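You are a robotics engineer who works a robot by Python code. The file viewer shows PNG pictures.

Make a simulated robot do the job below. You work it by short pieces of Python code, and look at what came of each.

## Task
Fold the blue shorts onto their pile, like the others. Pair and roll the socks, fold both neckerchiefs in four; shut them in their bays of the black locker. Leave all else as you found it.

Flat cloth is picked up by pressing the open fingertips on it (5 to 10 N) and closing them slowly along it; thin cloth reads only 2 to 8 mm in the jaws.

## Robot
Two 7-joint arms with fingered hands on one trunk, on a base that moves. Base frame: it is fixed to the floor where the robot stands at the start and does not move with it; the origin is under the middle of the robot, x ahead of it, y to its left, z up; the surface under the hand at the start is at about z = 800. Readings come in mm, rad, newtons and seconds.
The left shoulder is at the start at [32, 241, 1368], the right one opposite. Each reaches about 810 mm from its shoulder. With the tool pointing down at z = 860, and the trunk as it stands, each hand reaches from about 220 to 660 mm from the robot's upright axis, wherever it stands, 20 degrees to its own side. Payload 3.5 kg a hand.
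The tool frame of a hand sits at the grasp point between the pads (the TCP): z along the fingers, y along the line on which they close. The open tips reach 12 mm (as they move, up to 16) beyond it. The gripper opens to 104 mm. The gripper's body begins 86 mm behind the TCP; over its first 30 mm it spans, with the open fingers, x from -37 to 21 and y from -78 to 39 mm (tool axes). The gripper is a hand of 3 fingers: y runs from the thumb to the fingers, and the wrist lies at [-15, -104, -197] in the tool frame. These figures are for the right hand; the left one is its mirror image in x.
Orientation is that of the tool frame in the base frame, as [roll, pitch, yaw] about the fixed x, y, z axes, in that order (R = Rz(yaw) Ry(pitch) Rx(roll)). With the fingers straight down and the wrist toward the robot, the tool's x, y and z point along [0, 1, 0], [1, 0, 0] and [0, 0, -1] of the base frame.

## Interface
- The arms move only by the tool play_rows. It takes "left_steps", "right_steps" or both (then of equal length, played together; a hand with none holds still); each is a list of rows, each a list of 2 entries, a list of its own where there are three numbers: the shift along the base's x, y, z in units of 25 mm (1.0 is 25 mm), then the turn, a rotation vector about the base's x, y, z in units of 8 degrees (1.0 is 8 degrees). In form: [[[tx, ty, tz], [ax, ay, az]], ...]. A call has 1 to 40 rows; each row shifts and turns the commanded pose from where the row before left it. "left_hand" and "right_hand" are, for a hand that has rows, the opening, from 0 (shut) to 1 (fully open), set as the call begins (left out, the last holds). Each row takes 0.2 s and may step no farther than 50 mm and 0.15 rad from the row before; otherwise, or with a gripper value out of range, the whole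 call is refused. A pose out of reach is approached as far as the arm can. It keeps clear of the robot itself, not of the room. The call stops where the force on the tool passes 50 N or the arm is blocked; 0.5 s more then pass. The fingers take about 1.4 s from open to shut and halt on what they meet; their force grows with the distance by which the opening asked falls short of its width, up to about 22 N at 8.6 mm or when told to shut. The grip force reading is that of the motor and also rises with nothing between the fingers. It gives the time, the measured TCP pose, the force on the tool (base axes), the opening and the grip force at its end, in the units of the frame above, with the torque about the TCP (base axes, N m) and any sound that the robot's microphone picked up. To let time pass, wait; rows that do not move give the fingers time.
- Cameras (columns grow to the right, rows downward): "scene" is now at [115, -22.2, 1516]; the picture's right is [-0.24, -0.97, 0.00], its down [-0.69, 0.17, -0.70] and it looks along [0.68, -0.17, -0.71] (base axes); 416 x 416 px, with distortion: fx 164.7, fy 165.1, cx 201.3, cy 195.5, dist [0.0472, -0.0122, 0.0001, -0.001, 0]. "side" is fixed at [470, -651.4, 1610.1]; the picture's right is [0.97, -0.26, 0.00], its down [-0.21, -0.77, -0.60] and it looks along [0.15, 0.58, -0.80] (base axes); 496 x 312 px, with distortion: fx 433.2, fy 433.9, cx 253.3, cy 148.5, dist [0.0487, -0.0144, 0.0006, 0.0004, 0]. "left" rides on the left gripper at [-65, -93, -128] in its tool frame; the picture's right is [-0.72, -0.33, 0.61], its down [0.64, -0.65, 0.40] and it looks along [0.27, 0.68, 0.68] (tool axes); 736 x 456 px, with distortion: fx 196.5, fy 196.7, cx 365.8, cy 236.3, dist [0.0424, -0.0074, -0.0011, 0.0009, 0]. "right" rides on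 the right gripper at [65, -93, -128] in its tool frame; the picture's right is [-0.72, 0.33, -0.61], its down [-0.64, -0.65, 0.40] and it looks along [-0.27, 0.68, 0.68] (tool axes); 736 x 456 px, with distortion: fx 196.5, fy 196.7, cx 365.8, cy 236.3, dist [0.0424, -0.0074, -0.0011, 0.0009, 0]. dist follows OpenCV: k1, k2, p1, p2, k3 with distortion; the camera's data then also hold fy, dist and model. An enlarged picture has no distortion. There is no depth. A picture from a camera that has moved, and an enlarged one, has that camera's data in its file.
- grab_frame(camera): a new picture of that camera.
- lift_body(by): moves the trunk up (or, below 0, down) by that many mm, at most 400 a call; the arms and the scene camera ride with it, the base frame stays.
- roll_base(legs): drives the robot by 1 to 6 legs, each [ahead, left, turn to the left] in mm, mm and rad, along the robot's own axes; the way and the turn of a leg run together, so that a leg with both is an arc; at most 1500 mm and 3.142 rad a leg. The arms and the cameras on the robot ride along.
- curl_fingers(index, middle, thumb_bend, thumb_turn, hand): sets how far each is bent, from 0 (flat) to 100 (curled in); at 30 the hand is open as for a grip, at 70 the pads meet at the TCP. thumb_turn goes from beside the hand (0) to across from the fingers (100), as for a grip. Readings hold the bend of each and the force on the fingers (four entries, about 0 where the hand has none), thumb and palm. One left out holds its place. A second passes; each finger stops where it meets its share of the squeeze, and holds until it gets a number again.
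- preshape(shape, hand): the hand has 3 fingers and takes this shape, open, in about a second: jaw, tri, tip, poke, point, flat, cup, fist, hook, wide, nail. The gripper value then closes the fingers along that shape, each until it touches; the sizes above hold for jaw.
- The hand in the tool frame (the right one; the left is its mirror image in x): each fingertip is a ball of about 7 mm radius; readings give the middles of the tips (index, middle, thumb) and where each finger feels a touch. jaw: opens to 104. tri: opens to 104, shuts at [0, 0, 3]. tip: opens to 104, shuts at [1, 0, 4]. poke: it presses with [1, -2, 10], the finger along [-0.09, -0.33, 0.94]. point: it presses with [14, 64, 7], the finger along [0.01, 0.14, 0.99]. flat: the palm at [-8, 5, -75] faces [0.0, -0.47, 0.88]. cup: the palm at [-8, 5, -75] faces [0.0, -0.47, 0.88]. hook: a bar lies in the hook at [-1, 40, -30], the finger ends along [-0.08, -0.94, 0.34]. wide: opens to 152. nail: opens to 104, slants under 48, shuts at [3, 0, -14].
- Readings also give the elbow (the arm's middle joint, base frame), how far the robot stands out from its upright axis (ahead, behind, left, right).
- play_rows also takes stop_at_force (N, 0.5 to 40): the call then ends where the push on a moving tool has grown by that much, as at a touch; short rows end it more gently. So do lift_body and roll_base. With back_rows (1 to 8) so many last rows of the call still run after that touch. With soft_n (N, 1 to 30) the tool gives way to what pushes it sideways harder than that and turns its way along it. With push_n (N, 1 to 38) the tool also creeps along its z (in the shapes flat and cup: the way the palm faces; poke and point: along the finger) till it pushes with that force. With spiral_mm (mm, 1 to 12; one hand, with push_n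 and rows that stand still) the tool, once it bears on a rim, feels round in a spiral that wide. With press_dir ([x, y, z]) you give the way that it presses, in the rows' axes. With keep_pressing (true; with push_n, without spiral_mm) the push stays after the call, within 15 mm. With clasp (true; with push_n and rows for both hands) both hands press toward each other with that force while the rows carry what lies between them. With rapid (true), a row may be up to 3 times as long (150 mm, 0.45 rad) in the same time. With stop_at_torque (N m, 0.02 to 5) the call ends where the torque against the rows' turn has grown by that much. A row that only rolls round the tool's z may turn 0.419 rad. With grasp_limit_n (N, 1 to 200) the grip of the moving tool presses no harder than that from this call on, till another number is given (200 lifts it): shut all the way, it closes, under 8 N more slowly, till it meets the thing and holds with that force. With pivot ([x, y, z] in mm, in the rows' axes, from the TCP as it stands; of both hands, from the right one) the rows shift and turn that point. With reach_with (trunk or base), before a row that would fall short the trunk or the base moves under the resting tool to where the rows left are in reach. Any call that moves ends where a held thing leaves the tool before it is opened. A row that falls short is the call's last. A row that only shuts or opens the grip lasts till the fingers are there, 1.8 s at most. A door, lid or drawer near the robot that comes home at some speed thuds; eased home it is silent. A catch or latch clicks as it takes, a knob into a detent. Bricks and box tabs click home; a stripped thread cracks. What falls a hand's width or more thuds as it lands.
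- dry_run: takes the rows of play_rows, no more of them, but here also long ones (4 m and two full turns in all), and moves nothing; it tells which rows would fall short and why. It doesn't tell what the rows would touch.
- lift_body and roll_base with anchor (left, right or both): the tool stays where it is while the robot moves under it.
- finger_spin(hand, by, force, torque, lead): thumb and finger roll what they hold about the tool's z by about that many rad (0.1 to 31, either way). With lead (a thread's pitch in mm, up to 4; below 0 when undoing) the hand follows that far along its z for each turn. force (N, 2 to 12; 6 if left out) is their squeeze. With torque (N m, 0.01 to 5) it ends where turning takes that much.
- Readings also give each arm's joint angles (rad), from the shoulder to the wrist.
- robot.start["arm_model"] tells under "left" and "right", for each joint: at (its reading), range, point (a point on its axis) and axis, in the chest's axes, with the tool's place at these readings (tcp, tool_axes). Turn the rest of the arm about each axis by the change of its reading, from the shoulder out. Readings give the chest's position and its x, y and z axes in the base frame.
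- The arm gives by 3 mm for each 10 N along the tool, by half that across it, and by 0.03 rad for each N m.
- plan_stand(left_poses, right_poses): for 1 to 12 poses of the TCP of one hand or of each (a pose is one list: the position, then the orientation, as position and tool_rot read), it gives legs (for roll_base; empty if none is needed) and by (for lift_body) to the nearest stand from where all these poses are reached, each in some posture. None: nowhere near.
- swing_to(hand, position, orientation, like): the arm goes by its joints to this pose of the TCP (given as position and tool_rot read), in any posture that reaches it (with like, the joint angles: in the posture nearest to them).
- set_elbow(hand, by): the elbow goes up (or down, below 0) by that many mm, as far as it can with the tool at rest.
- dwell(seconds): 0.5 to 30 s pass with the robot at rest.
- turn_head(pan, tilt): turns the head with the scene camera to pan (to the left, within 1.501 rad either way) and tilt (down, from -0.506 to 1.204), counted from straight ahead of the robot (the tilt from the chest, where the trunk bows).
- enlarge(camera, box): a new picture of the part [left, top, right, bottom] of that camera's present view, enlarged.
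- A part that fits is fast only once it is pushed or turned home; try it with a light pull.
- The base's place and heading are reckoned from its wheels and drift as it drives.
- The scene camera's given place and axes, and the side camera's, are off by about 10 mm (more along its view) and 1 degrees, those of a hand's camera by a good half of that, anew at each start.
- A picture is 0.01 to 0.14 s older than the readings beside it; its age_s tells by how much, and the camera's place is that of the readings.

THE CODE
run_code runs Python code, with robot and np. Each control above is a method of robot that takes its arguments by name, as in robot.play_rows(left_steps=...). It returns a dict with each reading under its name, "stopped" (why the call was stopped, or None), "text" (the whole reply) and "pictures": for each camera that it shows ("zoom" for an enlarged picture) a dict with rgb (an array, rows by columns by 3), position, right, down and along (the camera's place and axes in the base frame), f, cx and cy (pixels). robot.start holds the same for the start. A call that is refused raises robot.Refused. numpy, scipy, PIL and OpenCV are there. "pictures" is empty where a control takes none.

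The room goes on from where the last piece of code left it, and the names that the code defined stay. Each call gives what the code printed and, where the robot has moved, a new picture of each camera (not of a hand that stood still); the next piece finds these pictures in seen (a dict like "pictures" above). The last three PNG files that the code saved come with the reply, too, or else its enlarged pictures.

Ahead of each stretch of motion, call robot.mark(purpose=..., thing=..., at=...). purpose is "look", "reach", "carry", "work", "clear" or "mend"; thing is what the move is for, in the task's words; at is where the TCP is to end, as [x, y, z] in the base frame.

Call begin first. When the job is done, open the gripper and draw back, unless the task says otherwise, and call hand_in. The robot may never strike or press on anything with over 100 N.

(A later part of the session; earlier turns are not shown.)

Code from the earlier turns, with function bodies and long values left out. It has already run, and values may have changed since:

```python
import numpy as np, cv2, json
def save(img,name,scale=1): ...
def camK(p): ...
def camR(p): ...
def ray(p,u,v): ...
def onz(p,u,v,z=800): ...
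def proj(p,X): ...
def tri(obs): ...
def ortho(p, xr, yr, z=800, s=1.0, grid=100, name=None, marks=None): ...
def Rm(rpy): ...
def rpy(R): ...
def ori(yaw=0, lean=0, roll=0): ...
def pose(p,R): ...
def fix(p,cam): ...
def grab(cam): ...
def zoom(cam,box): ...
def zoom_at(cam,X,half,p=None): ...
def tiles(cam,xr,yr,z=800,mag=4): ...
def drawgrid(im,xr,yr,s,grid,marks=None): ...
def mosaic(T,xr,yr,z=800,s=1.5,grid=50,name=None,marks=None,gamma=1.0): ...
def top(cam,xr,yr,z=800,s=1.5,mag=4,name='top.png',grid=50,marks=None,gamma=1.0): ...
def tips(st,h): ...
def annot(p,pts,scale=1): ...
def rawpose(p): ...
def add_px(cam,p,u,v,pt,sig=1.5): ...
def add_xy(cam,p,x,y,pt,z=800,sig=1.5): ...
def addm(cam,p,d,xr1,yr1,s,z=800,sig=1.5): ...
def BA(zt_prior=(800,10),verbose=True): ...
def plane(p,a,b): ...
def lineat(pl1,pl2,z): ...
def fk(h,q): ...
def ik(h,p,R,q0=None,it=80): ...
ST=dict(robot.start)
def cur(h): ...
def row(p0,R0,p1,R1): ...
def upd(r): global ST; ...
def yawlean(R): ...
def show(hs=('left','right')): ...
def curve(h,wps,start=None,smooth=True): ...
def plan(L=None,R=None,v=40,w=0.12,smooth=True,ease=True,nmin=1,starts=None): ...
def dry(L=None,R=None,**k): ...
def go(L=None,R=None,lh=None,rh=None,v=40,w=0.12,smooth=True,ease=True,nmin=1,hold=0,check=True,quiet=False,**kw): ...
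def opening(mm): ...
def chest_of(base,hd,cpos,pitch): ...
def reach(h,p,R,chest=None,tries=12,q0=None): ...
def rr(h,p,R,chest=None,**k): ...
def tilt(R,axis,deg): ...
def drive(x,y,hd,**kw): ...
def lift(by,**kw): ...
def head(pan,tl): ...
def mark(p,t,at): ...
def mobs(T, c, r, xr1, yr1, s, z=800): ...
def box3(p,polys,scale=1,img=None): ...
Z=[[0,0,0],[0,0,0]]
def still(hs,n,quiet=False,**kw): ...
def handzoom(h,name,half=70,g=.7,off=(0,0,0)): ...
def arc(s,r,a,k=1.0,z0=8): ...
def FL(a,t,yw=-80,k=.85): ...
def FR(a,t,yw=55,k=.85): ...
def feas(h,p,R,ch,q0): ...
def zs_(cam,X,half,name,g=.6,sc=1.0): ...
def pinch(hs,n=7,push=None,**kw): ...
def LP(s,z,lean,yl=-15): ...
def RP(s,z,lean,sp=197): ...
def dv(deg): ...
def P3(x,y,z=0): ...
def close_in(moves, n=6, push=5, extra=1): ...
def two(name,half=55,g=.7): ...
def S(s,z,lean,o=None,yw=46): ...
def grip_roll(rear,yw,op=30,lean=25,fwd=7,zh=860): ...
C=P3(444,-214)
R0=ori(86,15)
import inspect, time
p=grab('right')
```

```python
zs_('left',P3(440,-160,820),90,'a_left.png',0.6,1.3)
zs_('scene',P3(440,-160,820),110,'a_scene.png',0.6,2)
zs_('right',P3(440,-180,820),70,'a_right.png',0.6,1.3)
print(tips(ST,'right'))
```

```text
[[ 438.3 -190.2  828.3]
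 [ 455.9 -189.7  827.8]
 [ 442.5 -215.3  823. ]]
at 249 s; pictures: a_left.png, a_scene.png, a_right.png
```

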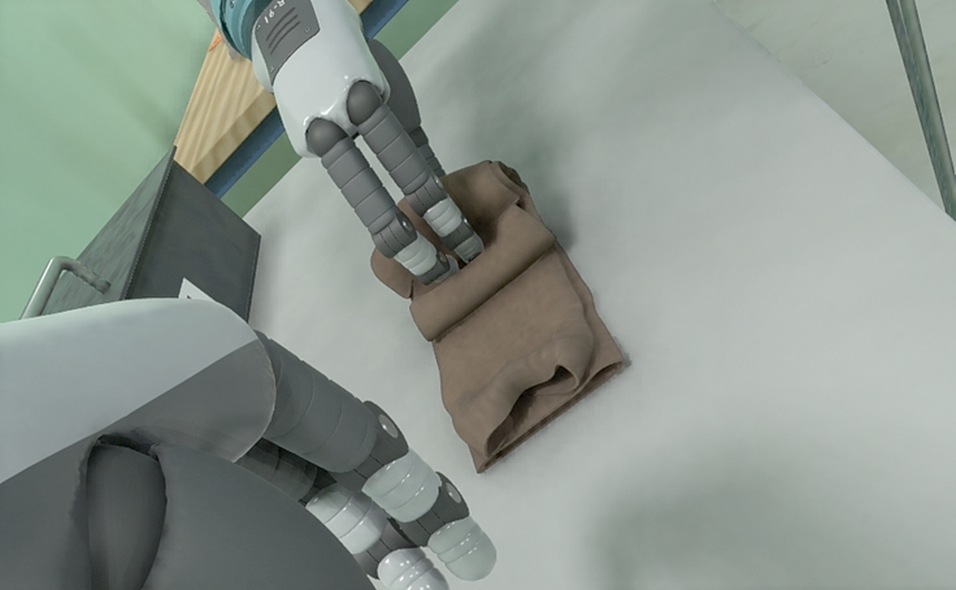

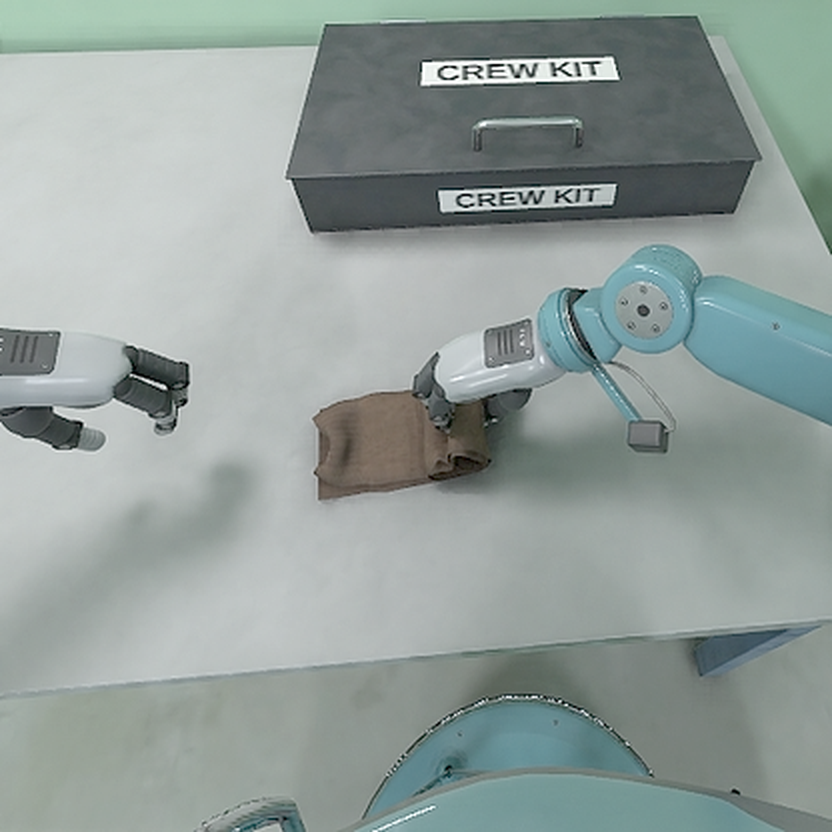

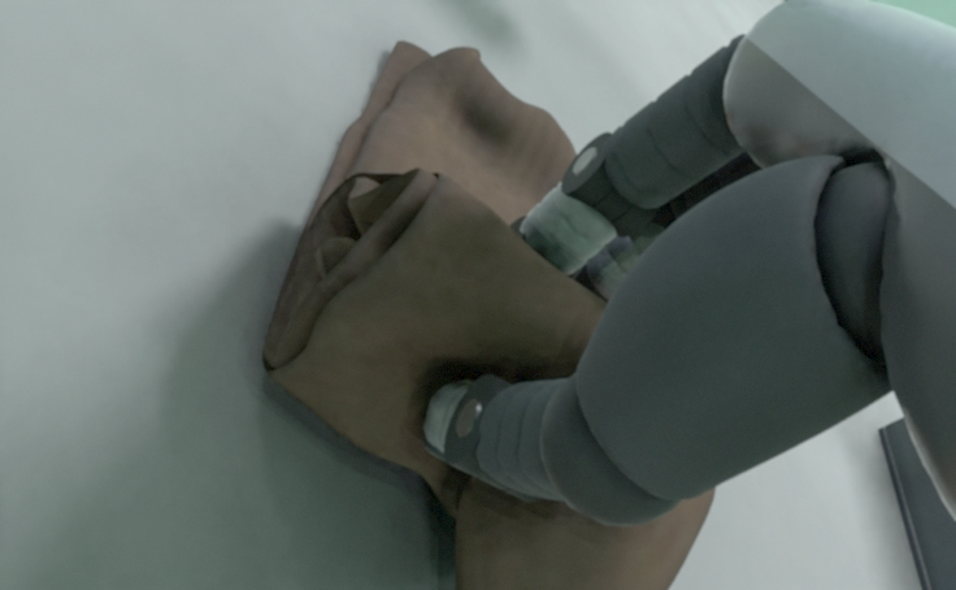

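```python
mark('work','socks (roll the last turn)',[438,-150,866])
go(R=[(P3(443,-196,850),ori(87,12)),(P3(441,-178,869),ori(90,-12)),(P3(438,-152,866),ori(93,-36))],rh=opening(2),v=13,w=.1,grasp_limit_n=10)
zs_('left',P3(440,-150,830),90,'a_left.png',0.6,1.3)
zs_('scene',P3(440,-150,830),80,'a_scene.png',0.6,2)
zs_('right',P3(440,-150,835),70,'a_right.png',0.6,1.3)
print(tips(ST,'right'))
```

```text
t 252.0 stopped: None base [54.9, -211.5, -0.028] chest [88.2, -213.5, 1254.8]
right [ 438.5 -152.7  864.6] yaw 93 z [0.03, -0.58, -0.81] F [1.0, 0.2, 0.9] w 6.8 gf 9.5 ff [0.0, 0.1, 0.0, 0.0, 0.0, 0.0] q [1.175, -0.161, -1.527, 1.199, 1.087, -1.487, -0.286]
["right joints allow a turn about the tool's z of: [1.571, -0.524]"]
[[ 431.6 -150.4  858. ]
 [ 448.7 -148.2  857.1]
 [ 439.6 -167.4  871. ]]
at 252 s; pictures: scene, right, side, a_left.png, a_scene.png, a_right.png
```

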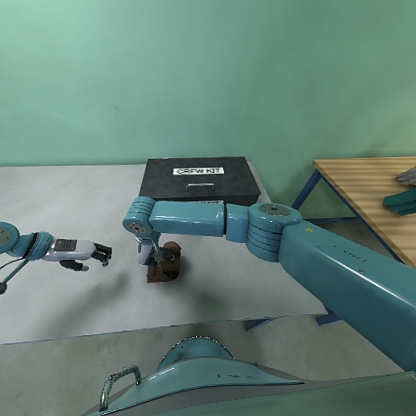

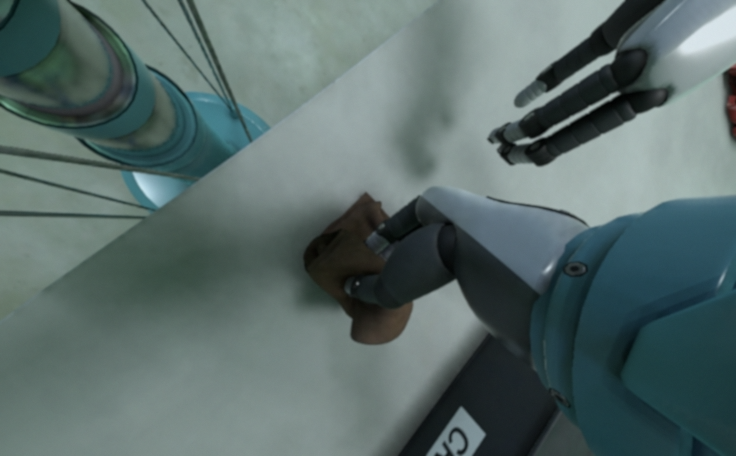

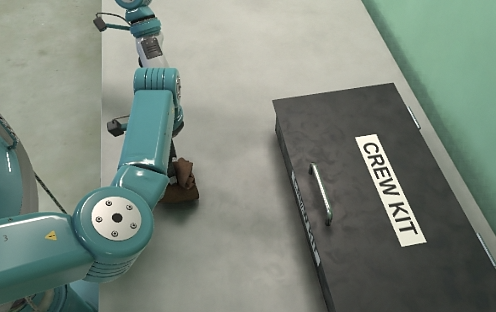

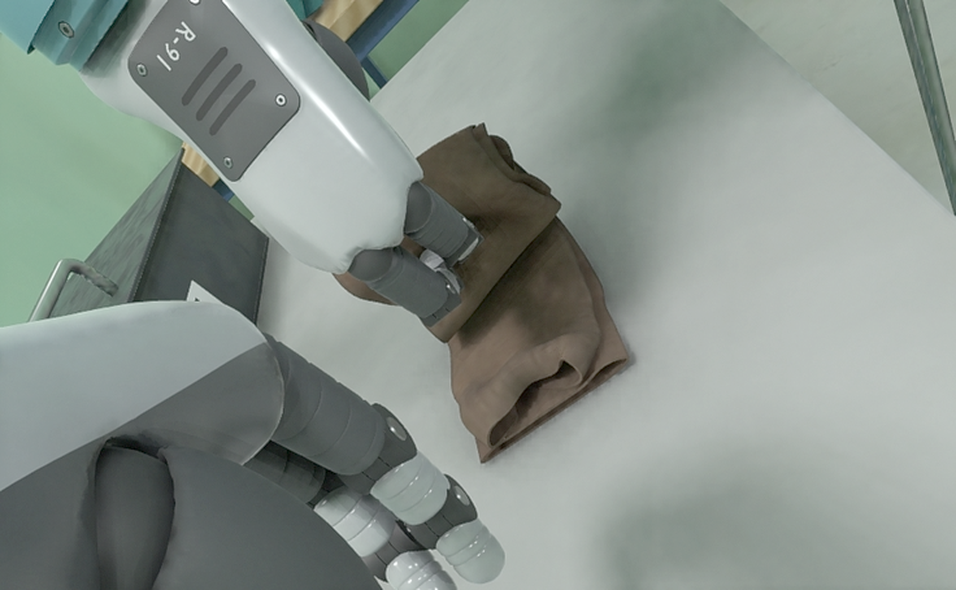

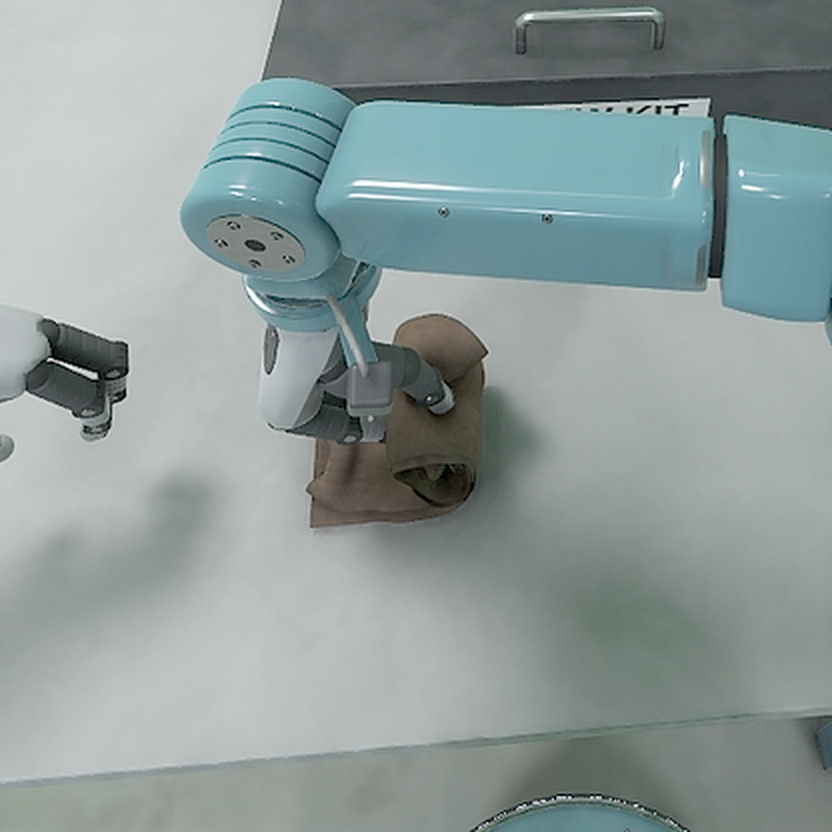

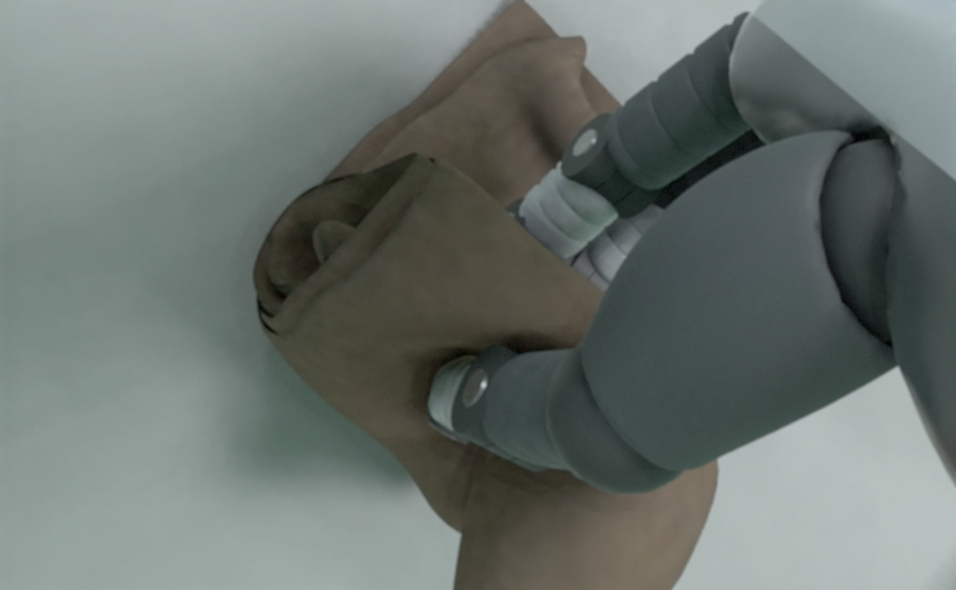

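```python
mark('work','socks (roll the last turn)',[435,-118,843])
path=[(P3(437,-136,858),ori(94,-46)),(P3(435,-118,843),ori(95,-52))]
print(dry(None,path))
go(R=path,v=13,w=.1)
zs_('left',P3(440,-130,830),90,'a_left.png',0.6,1.3)
zs_('scene',P3(440,-130,830),70,'a_scene.png',0.6,2)
zs_('right',P3(440,-130,825),70,'a_right.png',0.6,1.3)
print(tips(ST,'right'))
```

```text
4 rows: right hand would fall short: row 3, 4 (row 3: joint 2 at its end (1 is at the shoulder); short by 10.0 mm and 0.052 rad; no clear posture reaches the last pose from here; it does with the base 71.0 mm ahead and 71.0 to the left; it does with the tool turned by [0.192, -0.105, 0.14] rad about the base axes; with reach_with the robot looks for a place from which the rows are in reach)
right hand would fall short: row 3, 4 (row 3: joint 2 at its end (1 is at the shoulder); short by 10.0 mm and 0.052 rad; no clear posture reaches the last pose from here; it does with the base 71.0 mm ahead and 71.0 to the left; it does with the tool turned by [0.192, -0.105, 0.14] rad about the base axes; with reach_with the robot looks for a place from which the rows are in reach)
Traceback (most recent call last):
  File "code97", line 4, in <module>
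    go(R=path,v=13,w=.1)
    ~~^^^^^^^^^^^^^^^^^^
  File "code14", line 64, in go
    if 'would fall short' in t or 'refus' in t: raise RuntimeError('not run: '+t)
                                                ^^^^^^^^^^^^^^^^^^^^^^^^^^^^^^^^^
RuntimeError: not run: right hand would fall short: row 4, 5, 6 (row 4: joint 2 at its end (1 is at the shoulder); short by 9.0 mm and 0.035 rad; no clear posture reaches the last pose from here; it does with the base 71.0 mm ahead and 71.0 to the left; it does with the tool turned by [0.192, -0.105, 0.14] rad about the base axes; with reach_with the robot looks for a place from which the rows are in reach)
right fingertips at the last pose, as now bent (base frame): [[428.0, -117.0, 835.0], [446.0, -115.0, 835.0], [436.0, -129.0, 853.0]]
at 252 s; pictures: scene, side
```

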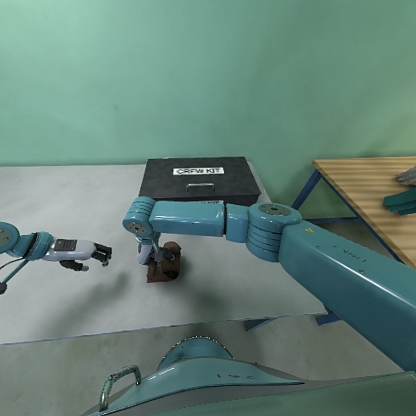

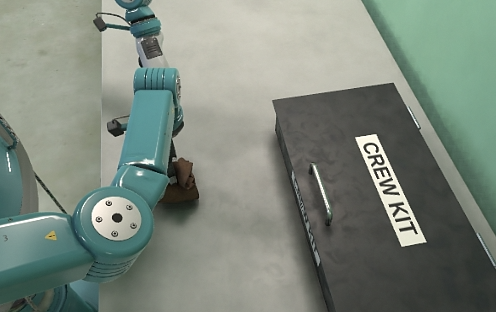

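```python
print({k:(v if k not in('pictures','text') else '..') for k,v in ST.items()} if isinstance(ST,dict) else ST)
pS=zoom_at('scene',P3(760,-290,920),70); save(pS['rgb'],'a_scene.png',2)
pD=zoom_at('side',P3(820,-280,920),130); save(pD['rgb'],'a_side.png',2)
pL=grab('left'); save(pL['rgb'],'a_left.png',1.5)
```

```text
{'stopped': None, 'text': '..', 't': 252.0, 'left_position': [444.0, 61.4, 882.0], 'left_tool_rot': [3.107, 0.0, 0.206], 'left_ft_force': [-0.2, -0.1, -0.3], 'left_ft_torque': [0.01, 0.0, 0.0], 'left_grip_width': 36.1, 'left_grip_force': 0.1, 'left_shape': 'jaw', 'left_bend': [56.0, 56.0, 56.0, 100.0], 'left_finger forces': [0.0, 0.1, 0.1, 0.1, 0.0, 0.0], 'left_fingertips': [[-6.6, 24.5, 4.1], [10.7, 26.0, 3.8], [0.2, -25.8, 3.1]], 'left_joint angles': [0.984, 1.271, -1.374, 1.843, 1.897, -0.759, -1.105], 'left_elbow': [215.7, 303.6, 1185.5], 'right_position': [438.5, -152.7, 864.6], 'right_tool_rot': [-2.519, -0.002, -3.088], 'right_ft_force': [1.0, 0.2, 0.9], 'right_ft_torque': [0.01, 0.01, -0.04], 'right_grip_width': 6.8, 'right_grip_force': 9.5, 'right_shape': 'jaw', 'right_bend': [70.0, 70.0, 64.0, 100.0], 'right_finger forces': [0.0, 0.1, 0.0, 0.0, 0.0, 0.0], 'right_fingertips': [[6.8, 6.0, 3.8], [-10.4, 7.6, 3.8], [-0.3, -15.7, 3.4]], 'right_joint angles': [1.175, -0.161, -1.527, 1.199, 1.087, -1.487, -0.286], 'right_elbow': [365.4, -382.8, 1116.6], 'trunk travel left (down, up)': [-349.0, 405.0], 'robot x, y, heading': [54.9, -211.5, -0.028], 'stands out': [436.0, 240.0, 586.0, 301.0], 'chest position': [88.2, -213.5, 1254.8], 'chest axes': [[0.9955, -0.0257, -0.0911], [0.0258, 0.9997, 0.0001], [0.0911, -0.0024, 0.9958]], 'head pan, tilt': [-0.099, 0.799], 'pictures': '..', 'arm_model': {'left': {'at': [0.26686, -0.08238, -0.8519, 2.17695, -0.38485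, -1.92754, 0.6531], 'range': [[-1.15192, 2.96706], [-0.40143, 2.56563], [-2.56563, 2.56563], [0.03491, 2.51327], [-2.86234, 2.86234], [-2.00713, 2.00713], [-3.00197, 3.00197]], 'point': [[20.0, 173.5, 0.0], [20.0, 240.5, 0.0], [43.8, 233.1, -87.0], [117.1, 194.1, -283.2], [165.4, 129.2, -236.2], [233.3, 21.4, -96.2], [267.9, 21.4, -139.0]], 'axis': [[0.0, -1.0, 0.0], [0.9646, 0.0, 0.2637], [-0.2628, 0.0823, 0.9613], [-0.7402, -0.6564, -0.1462], [-0.359, 0.5695, -0.7395], [-0.4726, -0.7941, -0.3822], [-0.6288, 0.0, 0.7776]], 'slides': [False, False, False, False, False, False, False], 'tcp': [344.5, 6.3, -289.8], 'tool_axes': [[0.0, 1.0, 0.0], [0.9994, 0.0, 0.0342], [0.0342, 0.0, -0.9994]]}, 'right': {'at': [-0.392, 0.90111, 0.32795, 2.36335, 0.72885, -1.27933, 0.45029], 'range': [[-1.15192, 2.96706], [-0.40143, 2.56563], [-2.56563, 2.56563], [0.03491, 2.51327], [-2.86234, 2.86234], [-2.00713, 2.00713], [-3.00197, 3.00197]], 'point': [[20.0, -173.5, 0.0], [20.0, -240.5, 0.0], [-1.5, -311.5, -51.9], [-23.6, -482.7, -176.7], [67.3, -465.4, -162.5], [228.3, -386.3, -102.3], [262.9, -386.3, -145.0]], 'axis': [[0.0, -1.0, 0.0], [-0.9241, 0.0, 0.3821], [-0.2372, -0.784, -0.5736], [-0.014, -0.5877, 0.809], [0.8509, 0.4179, 0.3183], [0.3393, -0.8998, 0.2744], [0.6287, 0.0, -0.7776]], 'slides': [False, False, False, False, False, False, False], 'tcp': [339.5, -371.2, -295.8], 'tool_axes': [[-0.0009, 1.0, -0.0008], [0.9994, 0.0009, 0.0342], [0.0342, -0.0007, -0.9994]]}}, "left joints allow a turn about the tool's z of": [2.793, -0.349], "right joints allow a turn about the tool's z of": [1.571, -0.524], 'left_mean force': [-0.06, -0.14, 0.11], 'right_mean force': [0.05, 0.11, 0.61], 'right_touch': [None, None, [3.9, -26.4, 12.8]], 'stopped in row 5 (right hand)': "the force on the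 tool changed by as much as was asked; the commanded pose now lies on the row's line, as far along as the tool got", 'left_touch': [None, None, [-3.0, -15.3, 13.0]]}
at 252 s; pictures: a_scene.png, a_side.png, a_left.png
```

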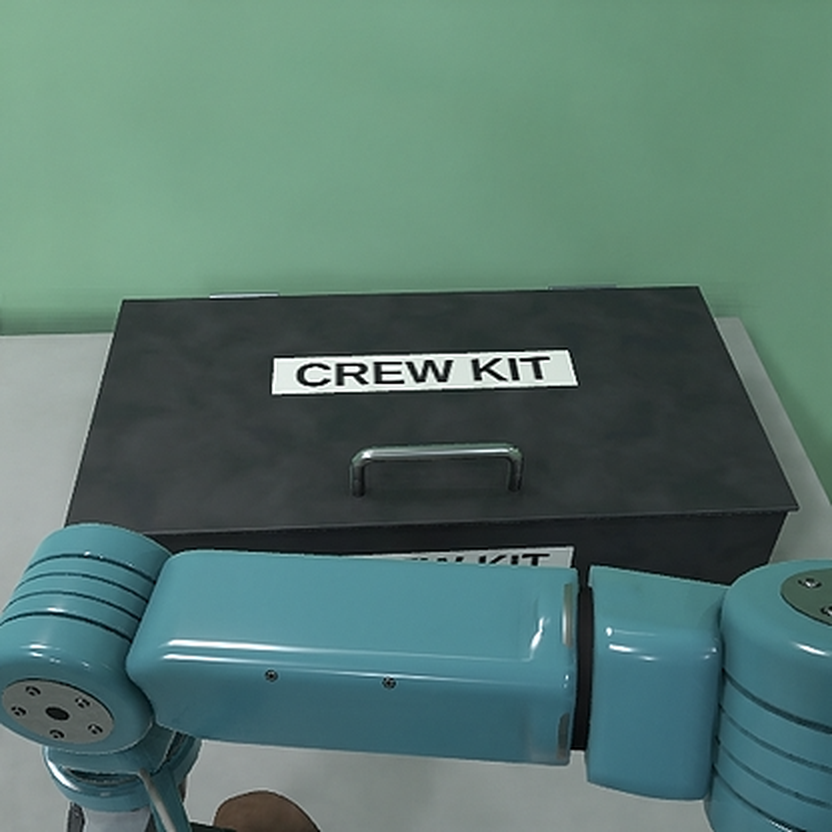

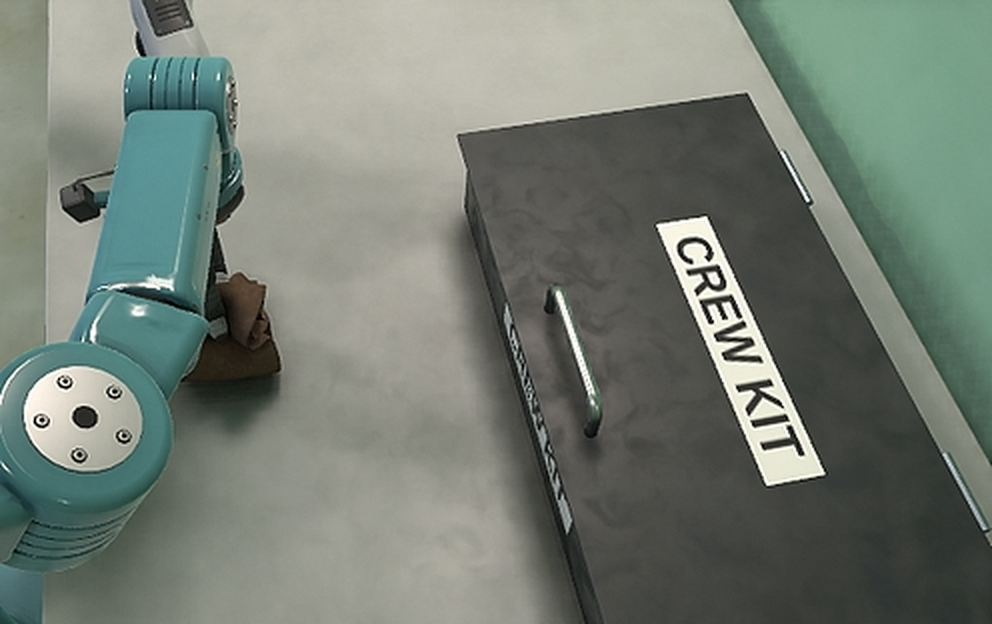

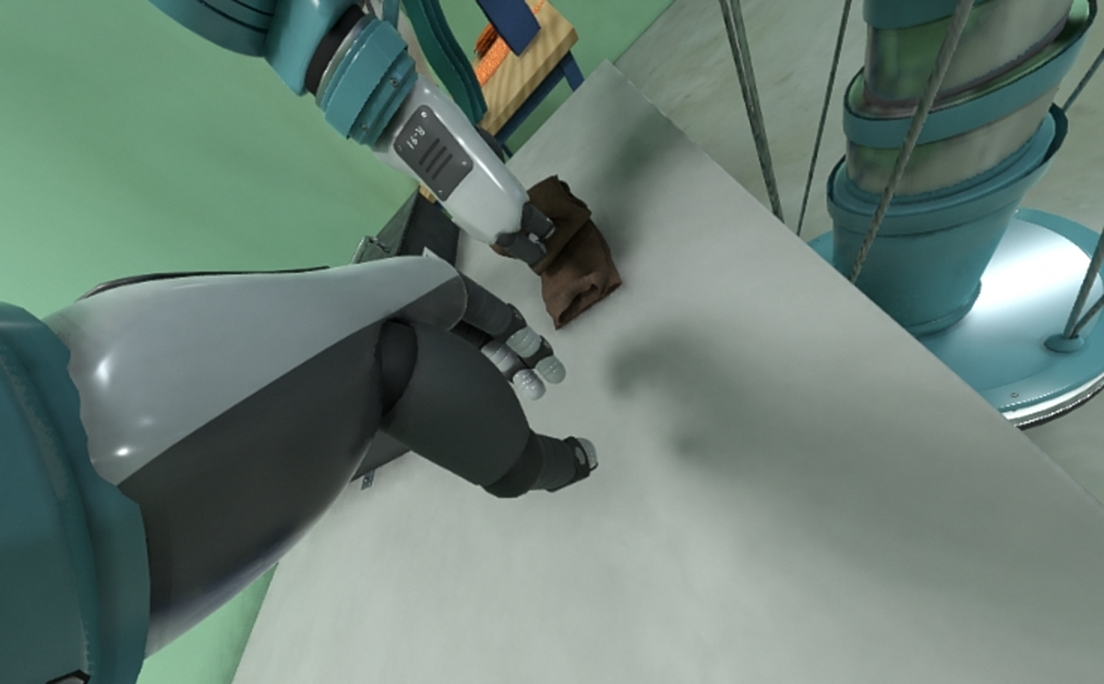

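```python
F={'backleft':((122,300),(747,93)),'footL':((357,494),(550,311)),'footR':((515,489),(591,434)),'labBL':((274,358),(708,215)),'labFL':((272,395),(655,223)),'labFR':((579,386),(767,487)),'labBR':((571,350),(825,475)),
'h1':((210,296),(783,151)),'h2':((278,293),(810,204)),'h3':((549,288),(945,453)),'h4':((616,286),(987,531)),'barL':((360,455),(557,292)),'barR':((514,450),(595,408))}
for k,(a,b) in F.items():
    print(k, tri([(pS,a[0]/2,a[1]/2),(pD,b[0]/2,b[1]/2)]))
print('front R', onz(pS,798/2,510/2,910), 'back R', onz(pS,699/2,286/2,910), 'front L', onz(pD,457/2,134/2,910), 'back L', onz(pD,747/2,93/2,910))
print(rr('right',P3(435,-118,843),ori(95,-52)))
print(chest_of((95,-150),30,(34,0,1255),5))
```

```text
backleft (array([954.5, -58.5, 907.8]), [1.4, 1.4])
footL (array([ 696.2, -240.3,  906.9]), [2.2, 2.2])
footR (array([ 688.9, -350.7,  907.2]), [3.0, 3.0])
labBL (array([ 856.6, -185.5,  910. ]), [2.8, 2.8])
labFL (array([ 809.1, -183. ,  910.8]), [3.2, 3.2])
labFR (array([ 795.4, -422.1,  908.9]), [2.8, 2.8])
labBR (array([ 838.3, -425.3,  911.8]), [2.7, 2.7])
h1 (array([ 954.2, -132.6,  907.1]), [1.8, 1.8])
h2 (array([ 950.3, -192.1,  907.1]), [0.2, 0.2])
h3 (array([ 935.4, -429.3,  906.5]), [1.3, 1.3])
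h4 (array([ 931.3, -489.3,  907.1]), [1.2, 1.2])
barL (array([ 696.8, -244.6,  941.7]), [1.2, 1.2])
barR (array([ 687.9, -347.7,  944.7]), [2.2, 2.2])
front R [ 639.9 -542.2  910. ] back R [ 917.5 -561.6  910. ] front L [678.3 -39.3 910. ] back L [954.1 -58.7 910. ]
right [ 435. -118.  843.] err 47 mm 3 deg q [1.03, -0.37, -1.46, 0.86, 0.82, -1.7, -0.36] elbow [ 348. -325. 1133.]
None
(array([ 124.4, -133. , 1255. ]), array([[ 0.9, -0.5,  0.1],
       [ 0.5,  0.9,  0. ],
       [-0.1,  0. ,  1. ]]))
at 252 s; pictures: none, as the robot has not moved
```

```python
LY=-3.7
HG=P3(943.5,-312,907); U=dv(LY)
if len(U)==2: U=P3(*U)
def barp(th): 
    a=np.radians(th+8.1); return HG-U*254*np.cos(a)+P3(0,0,254*np.sin(a))
print(barp(0),barp(70))
print('table back edge',onz(pD,845/2,200/2,802),onz(pD,975/2,440/2,802))
for base,hd in (((95,-170),10),((95,-170),20),((95,-150),30)):
    ch=chest_of(base,hd,(34,0,1255),5)
    print('---',base,hd)
    for p,R in [(P3(438,-152,865),ori(93,-36)),(P3(435,-118,843),ori(95,-52)),(P3(435,-85,850),ori(95,-35)),(barp(0),ori(LY,25)),(barp(40),ori(LY,30)),(barp(75),ori(LY,25)),(barp(95),ori(LY,10)),(P3(800,-130,835),ori(LY,25)),(P3(790,-460,835),ori(LY,25))]:
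        rr('right',p,R,ch)
```

```text
[ 692.6 -295.8  942.8] [ 891.2 -308.6 1155.5]
table back edge [1057.6 -128.3  802. ] [1036.2 -391.7  802. ]
--- (95, -170) 10
right [ 438. -152.  865.] err 0 mm 0 deg q [1.12, 0.25, -1.53, 1.75, 1.04, -1.55, 0.04] elbow [ 451. -399. 1100.]
right [ 435. -118.  843.] err 0 mm 0 deg q [1.13, -0.08, -1.64, 1.32, 1.05, -1.69, -0.03] elbow [ 433. -300. 1101.]
right [435. -85. 850.] err 0 mm 0 deg q [1.11, 0.04, -1.55, 1.5, 1.03, -1.5, -0.02] elbow [ 441. -335. 1096.]
right [ 692.6 -295.8  942.8] err 0 mm 0 deg q [0.84, 0.75, -1.14, 1.91, -0.08, -1.32, 1.4] elbow [ 391. -551. 1086.]
right [ 774.2 -301.1 1096.1] err 0 mm 0 deg q [1.16, 0.71, -1.02, 1.79, 0.18, -1.33, 1.16] elbow [ 439. -534. 1149.]
right [ 913.  -310.  1159.2] err 0 mm 0 deg q [1.5, 0.36, -0.96, 0.85, 0.43, -0.98, 0.71] elbow [ 490. -431. 1225.]
right [1000.9 -315.7 1154.4] err 89 mm 4 deg q [1.55, 0.14, -0.4, 0.46, 0.16, -1.04, 0.3] elbow [ 486. -353. 1301.]
right [ 800. -130.  835.] err 0 mm 0 deg q [1.03, -0.15, -1.11, 0.41, -0.42, -0.72, 1.59] elbow [ 419. -285. 1089.]
right [ 790. -460.  835.] err 0 mm 0 deg q [0.69, 0.75, -0.89, 1.19, -0.14, -0.52, 1.33] elbow [ 368. -559. 1069.]
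--- (95, -170) 20
right [ 438. -152.  865.] err 0 mm 0 deg q [1.09, 0.46, -1.5, 1.92, 1.02, -1.55, 0.17] elbow [ 489. -397. 1101.]
right [ 435. -118.  843.] err 0 mm 0 deg q [1.11, 0.13, -1.6, 1.52, 1.06, -1.71, 0.12] elbow [ 474. -300. 1095.]
right [435. -85. 850.] err 0 mm 0 deg q [1.09, 0.24, -1.51, 1.68, 1.01, -1.51, 0.12] elbow [ 481. -333. 1093.]
right [ 692.6 -295.8  942.8] err 0 mm 0 deg q [0.79, 1.01, -1.16, 2.08, -0.07, -1.38, 1.59] elbow [ 429. -562. 1122.]
right [ 774.2 -301.1 1096.1] err 0 mm 0 deg q [1.1, 1.02, -1.0, 1.98, 0.22, -1.38, 1.29] elbow [ 462. -552. 1171.]
right [ 913.  -310.  1159.2] err 0 mm 0 deg q [1.41, 0.72, -0.94, 1.19, 0.46, -1.12, 0.82] elbow [ 515. -465. 1209.]
right [1000.9 -315.7 1154.4] err 46 mm 6 deg q [1.78, 0.08, 1.67, 0.41, 1.57, 0.74, 2.97] elbow [ 524. -326. 1288.]
right [ 800. -130.  835.] err 0 mm 0 deg q [0.9, 0.23, -1.1, 0.94, -0.31, -0.99, 1.55] elbow [ 455. -341. 1056.]
right [ 790. -460.  835.] err 0 mm 0 deg q [0.6, 1.07, -1.04, 1.38, -0.25, -0.61, 1.77] elbow [ 403. -582. 1114.]
--- (95, -150) 30
right [ 438. -152.  865.] err 0 mm 0 deg q [1.03, 0.73, -1.48, 2.14, 0.99, -1.52, 0.3] elbow [ 523. -389. 1111.]
right [ 435. -118.  843.] err 0 mm 0 deg q [1.07, 0.41, -1.57, 1.78, 1.06, -1.71, 0.27] elbow [ 516. -292. 1093.]
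right [435. -85. 850.] err 0 mm 0 deg q [1.04, 0.52, -1.49, 1.93, 0.98, -1.51, 0.26] elbow [ 521. -325. 1096.]
right [ 692.6 -295.8  942.8] err 0 mm 0 deg q [0.75, 1.36, -1.28, 2.22, -0.08, -1.37, 1.86] elbow [ 460. -551. 1187.]
right [ 774.2 -301.1 1096.1] err 0 mm 0 deg q [1.05, 1.43, -1.06, 2.16, 0.29, -1.3, 1.49] elbow [ 463. -556. 1227.]
right [ 913.  -310.  1159.2] err 0 mm 0 deg q [1.31, 1.11, -0.92, 1.44, 0.56, -1.13, 0.9] elbow [ 523. -480. 1216.]
right [1000.9 -315.7 1154.4] err 23 mm 1 deg q [1.64, 0.68, -0.89, 0.47, 0.69, -1.04, 0.31] elbow [ 560. -311. 1302.]
right [ 800. -130.  835.] err 0 mm 0 deg q [0.79, 0.58, -1.11, 1.29, -0.23, -1.14, 1.65] elbow [ 492. -365. 1059.]
right [ 790. -460.  835.] err 0 mm 0 deg q [0.66, 1.36, -1.42, 1.47, -0.43, -0.67, 2.33] elbow [ 452. -556. 1180.]
at 252 s; pictures: none, as the robot has not moved
```

```python
mark('work','socks (stand for the last turn and the locker)',[438,-153,865])
drive(95,-170,20,anchor='right')
head(-0.35,0.8)
show(['left','right'])
zs_('left',P3(440,-130,830),70,'a_left.png',0.6,1.3)
zs_('scene',P3(440,-130,830),70,'a_scene.png',0.6,2)
zs_('right',P3(440,-130,825),70,'a_right.png',0.6,1.3)
```

```text
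leg [46.49, 34.76, 0.38] took 3.7
t 256.9 stopped: None base [89.9, -169.8, 0.369] chest [124.9, -158.7, 1254.6]
left [350.3 231.1 880.6] yaw -56 z [0.02, -0.03, -1.0] F [-0.2, -0.8, 0.0] w 36.1 gf 0.1 ff [0.0, 0.0, 0.0, 0.0, 0.1, 0.0] q [0.986, 1.272, -1.372, 1.847, 1.895, -0.761, -1.103]
right [ 435.6 -147.4  864.7] yaw 94 z [0.04, -0.58, -0.81] F [0.5, 0.4, 0.1] w 6.8 gf 10.2 ff [0.0, 0.0, 0.0, 0.0, 0.0, 0.0] q [1.08, 0.457, -1.487, 1.918, 1.021, -1.557, 0.161]
at 257 s; pictures: scene, right, left, side, a_left.png, a_scene.png, a_right.png
```

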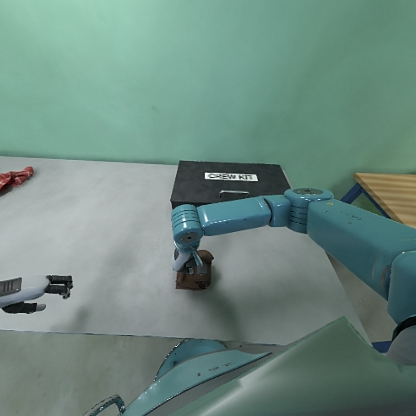

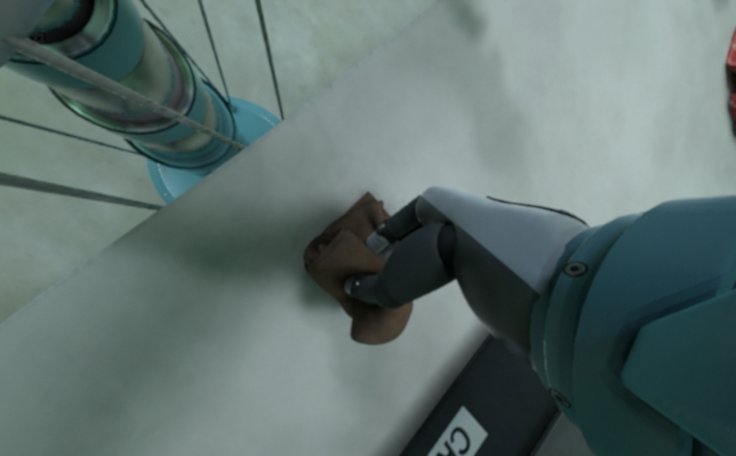

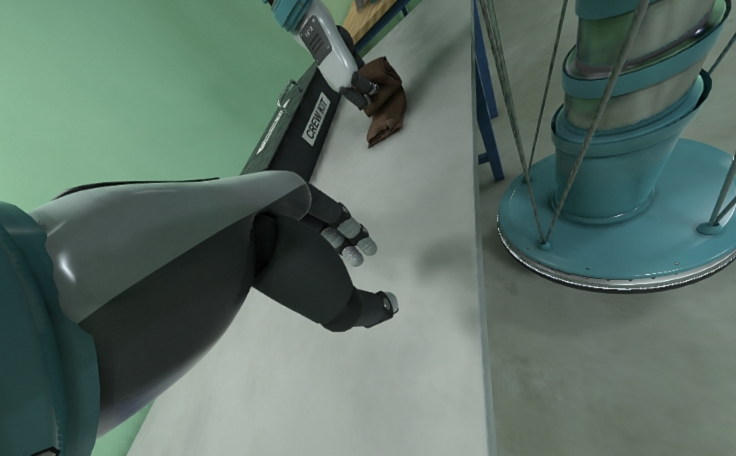

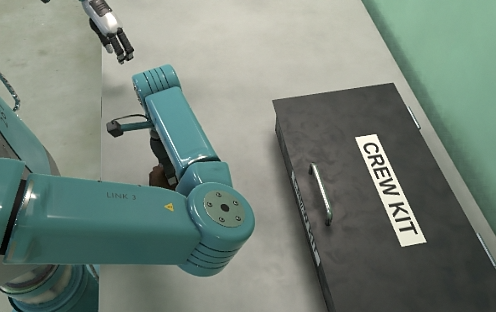

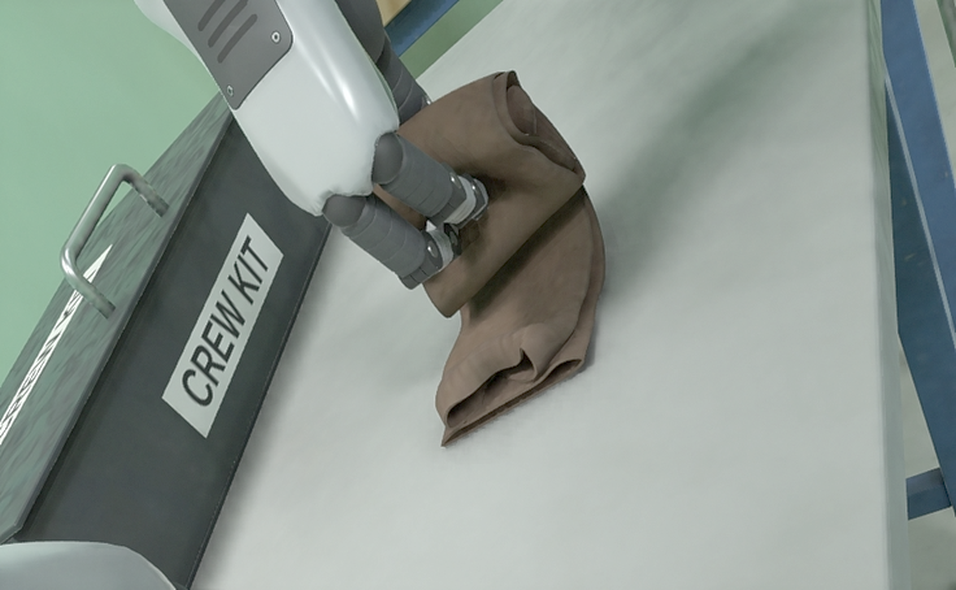

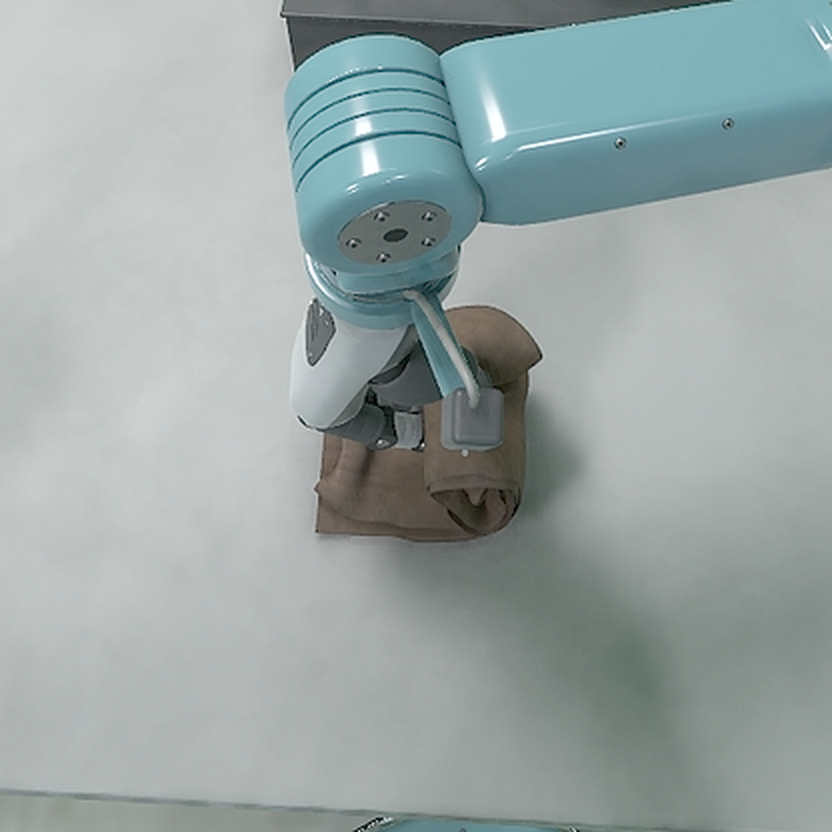

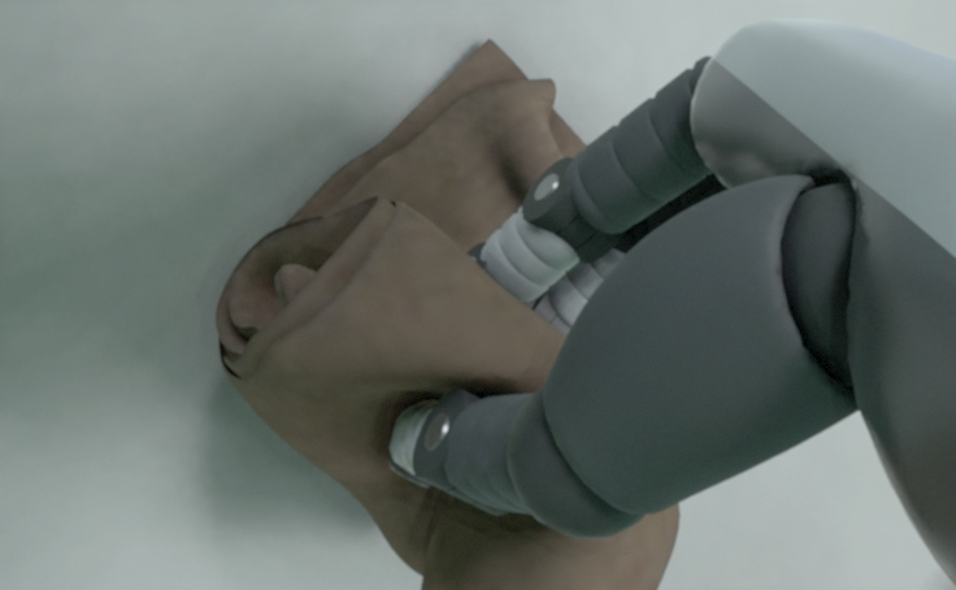

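```python
mark('work','socks (roll the last turn)',[432,-113,842])
path=[(P3(434,-131,858),ori(95,-47)),(P3(432,-113,842),ori(96,-54))]
go(R=path,v=13,w=.1)
zs_('left',P3(435,-120,825),60,'a_left.png',0.6,1.3)
zs_('scene',P3(435,-120,825),50,'a_scene.png',0.6,2)
zs_('right',P3(435,-120,825),70,'a_right.png',0.6,1.3)
print(tips(ST,'right'))
```

```text
t 258.5 stopped: None base [89.9, -169.8, 0.369] chest [124.9, -158.8, 1254.6]
right [ 431.1 -112.9  842.8] yaw 96 z [0.08, -0.8, -0.59] F [0.0, 0.2, -0.5] w 6.8 gf 10.5 ff [0.1, 0.1, 0.1, 0.1, 0.0, 0.0] q [1.107, 0.106, -1.599, 1.487, 1.052, -1.74, 0.113]
["right joints allow a turn about the tool's z of: [1.571, -1.222]"]
[[ 424.3 -113.1  835.7]
 [ 442.  -110.2  835.7]
 [ 432.6 -124.8  853.5]]
at 258 s; pictures: scene, right, side, a_left.png, a_scene.png, a_right.png
```

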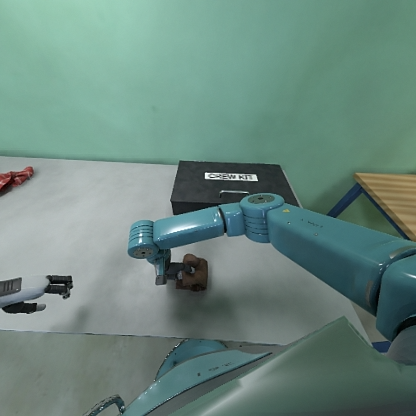

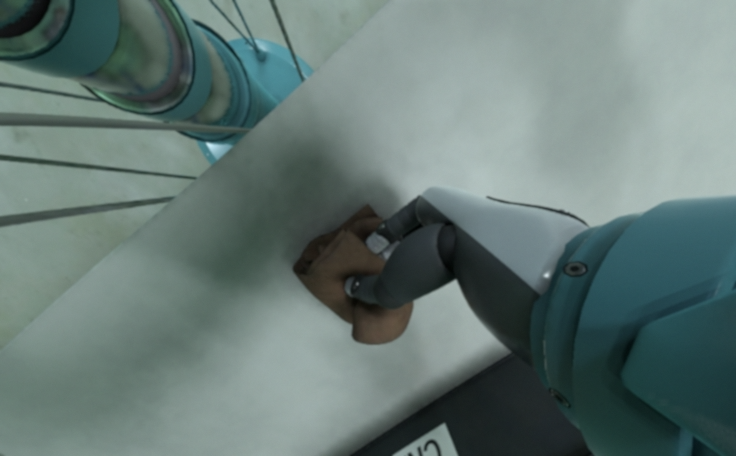

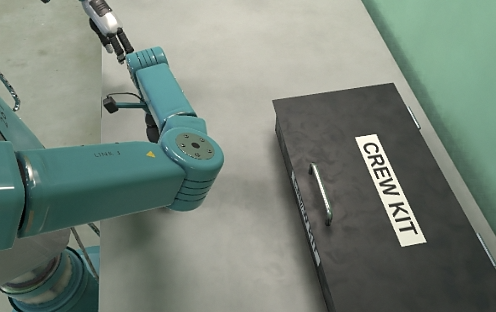

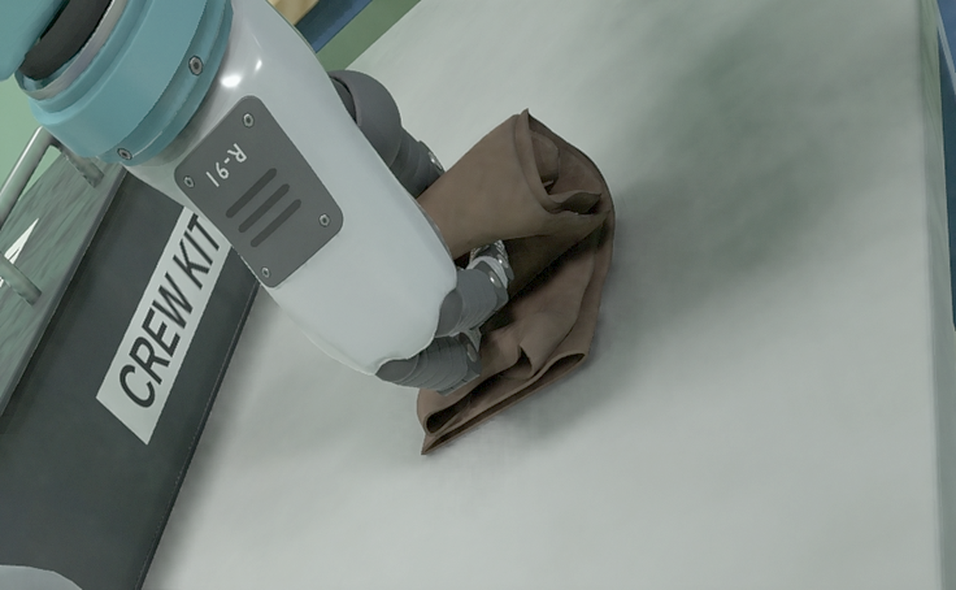

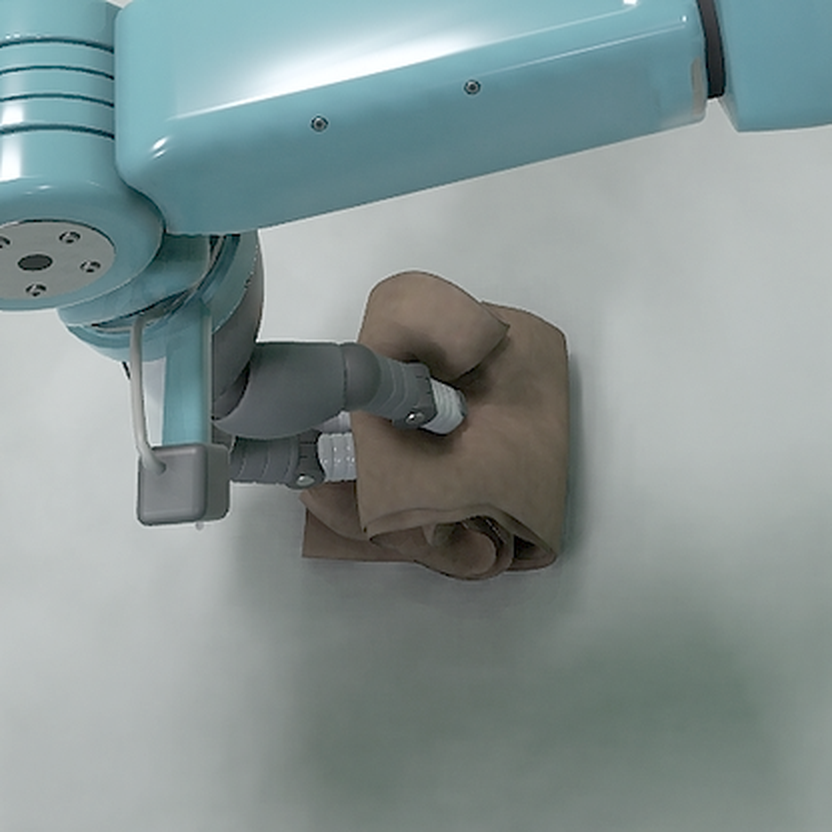

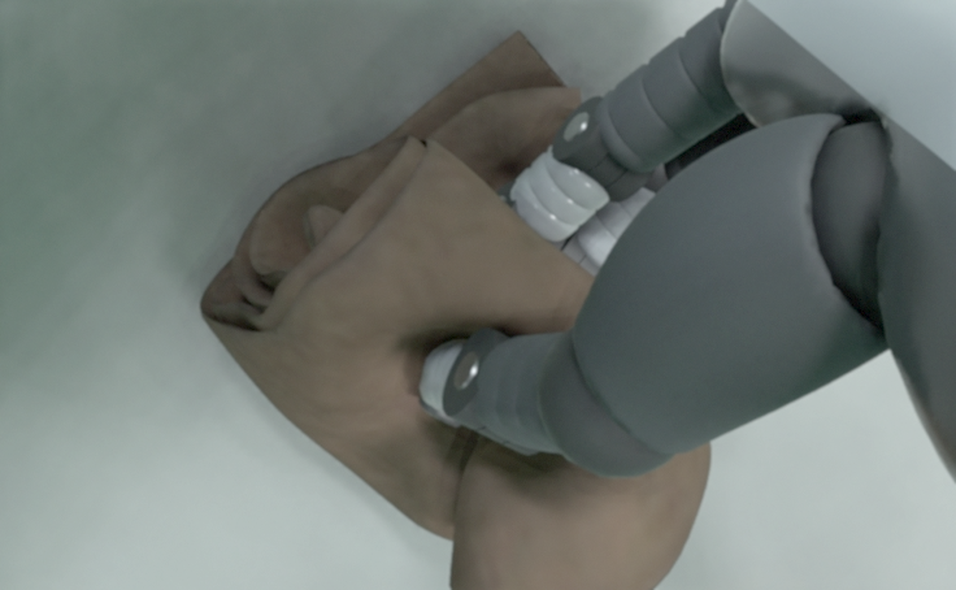

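```python
mark('work','socks (roll over the cuff)',[430,-90,832])
go(R=[(P3(430,-90,832),ori(96,-56))],v=9,w=.1)
zs_('scene',P3(435,-110,825),50,'a_scene.png',0.6,2)
zs_('left',P3(435,-110,825),60,'a_left.png',0.6,1.3)
zs_('right',P3(435,-110,825),70,'a_right.png',0.6,1.3)
print(tips(ST,'right'))
```

```text
t 259.8 stopped: None base [89.9, -169.8, 0.369] chest [124.0, -157.9, 1255.2]
right [431.2 -88.9 831.2] yaw 96 z [0.09, -0.83, -0.56] F [0.3, 0.7, -0.7] w 6.8 gf 9.9 ff [0.0, 0.1, 0.1, 0.0, 0.0, 0.0] q [1.098, -0.016, -1.614, 1.292, 1.049, -1.731, 0.052]
["right joints allow a turn about the tool's z of: [1.396, -0.873]"]
[[ 424.4  -89.5  824.1]
 [ 442.1  -86.4  824. ]
 [ 432.8 -100.4  842.4]]
at 260 s; pictures: scene, right, side, a_scene.png, a_left.png, a_right.png
```

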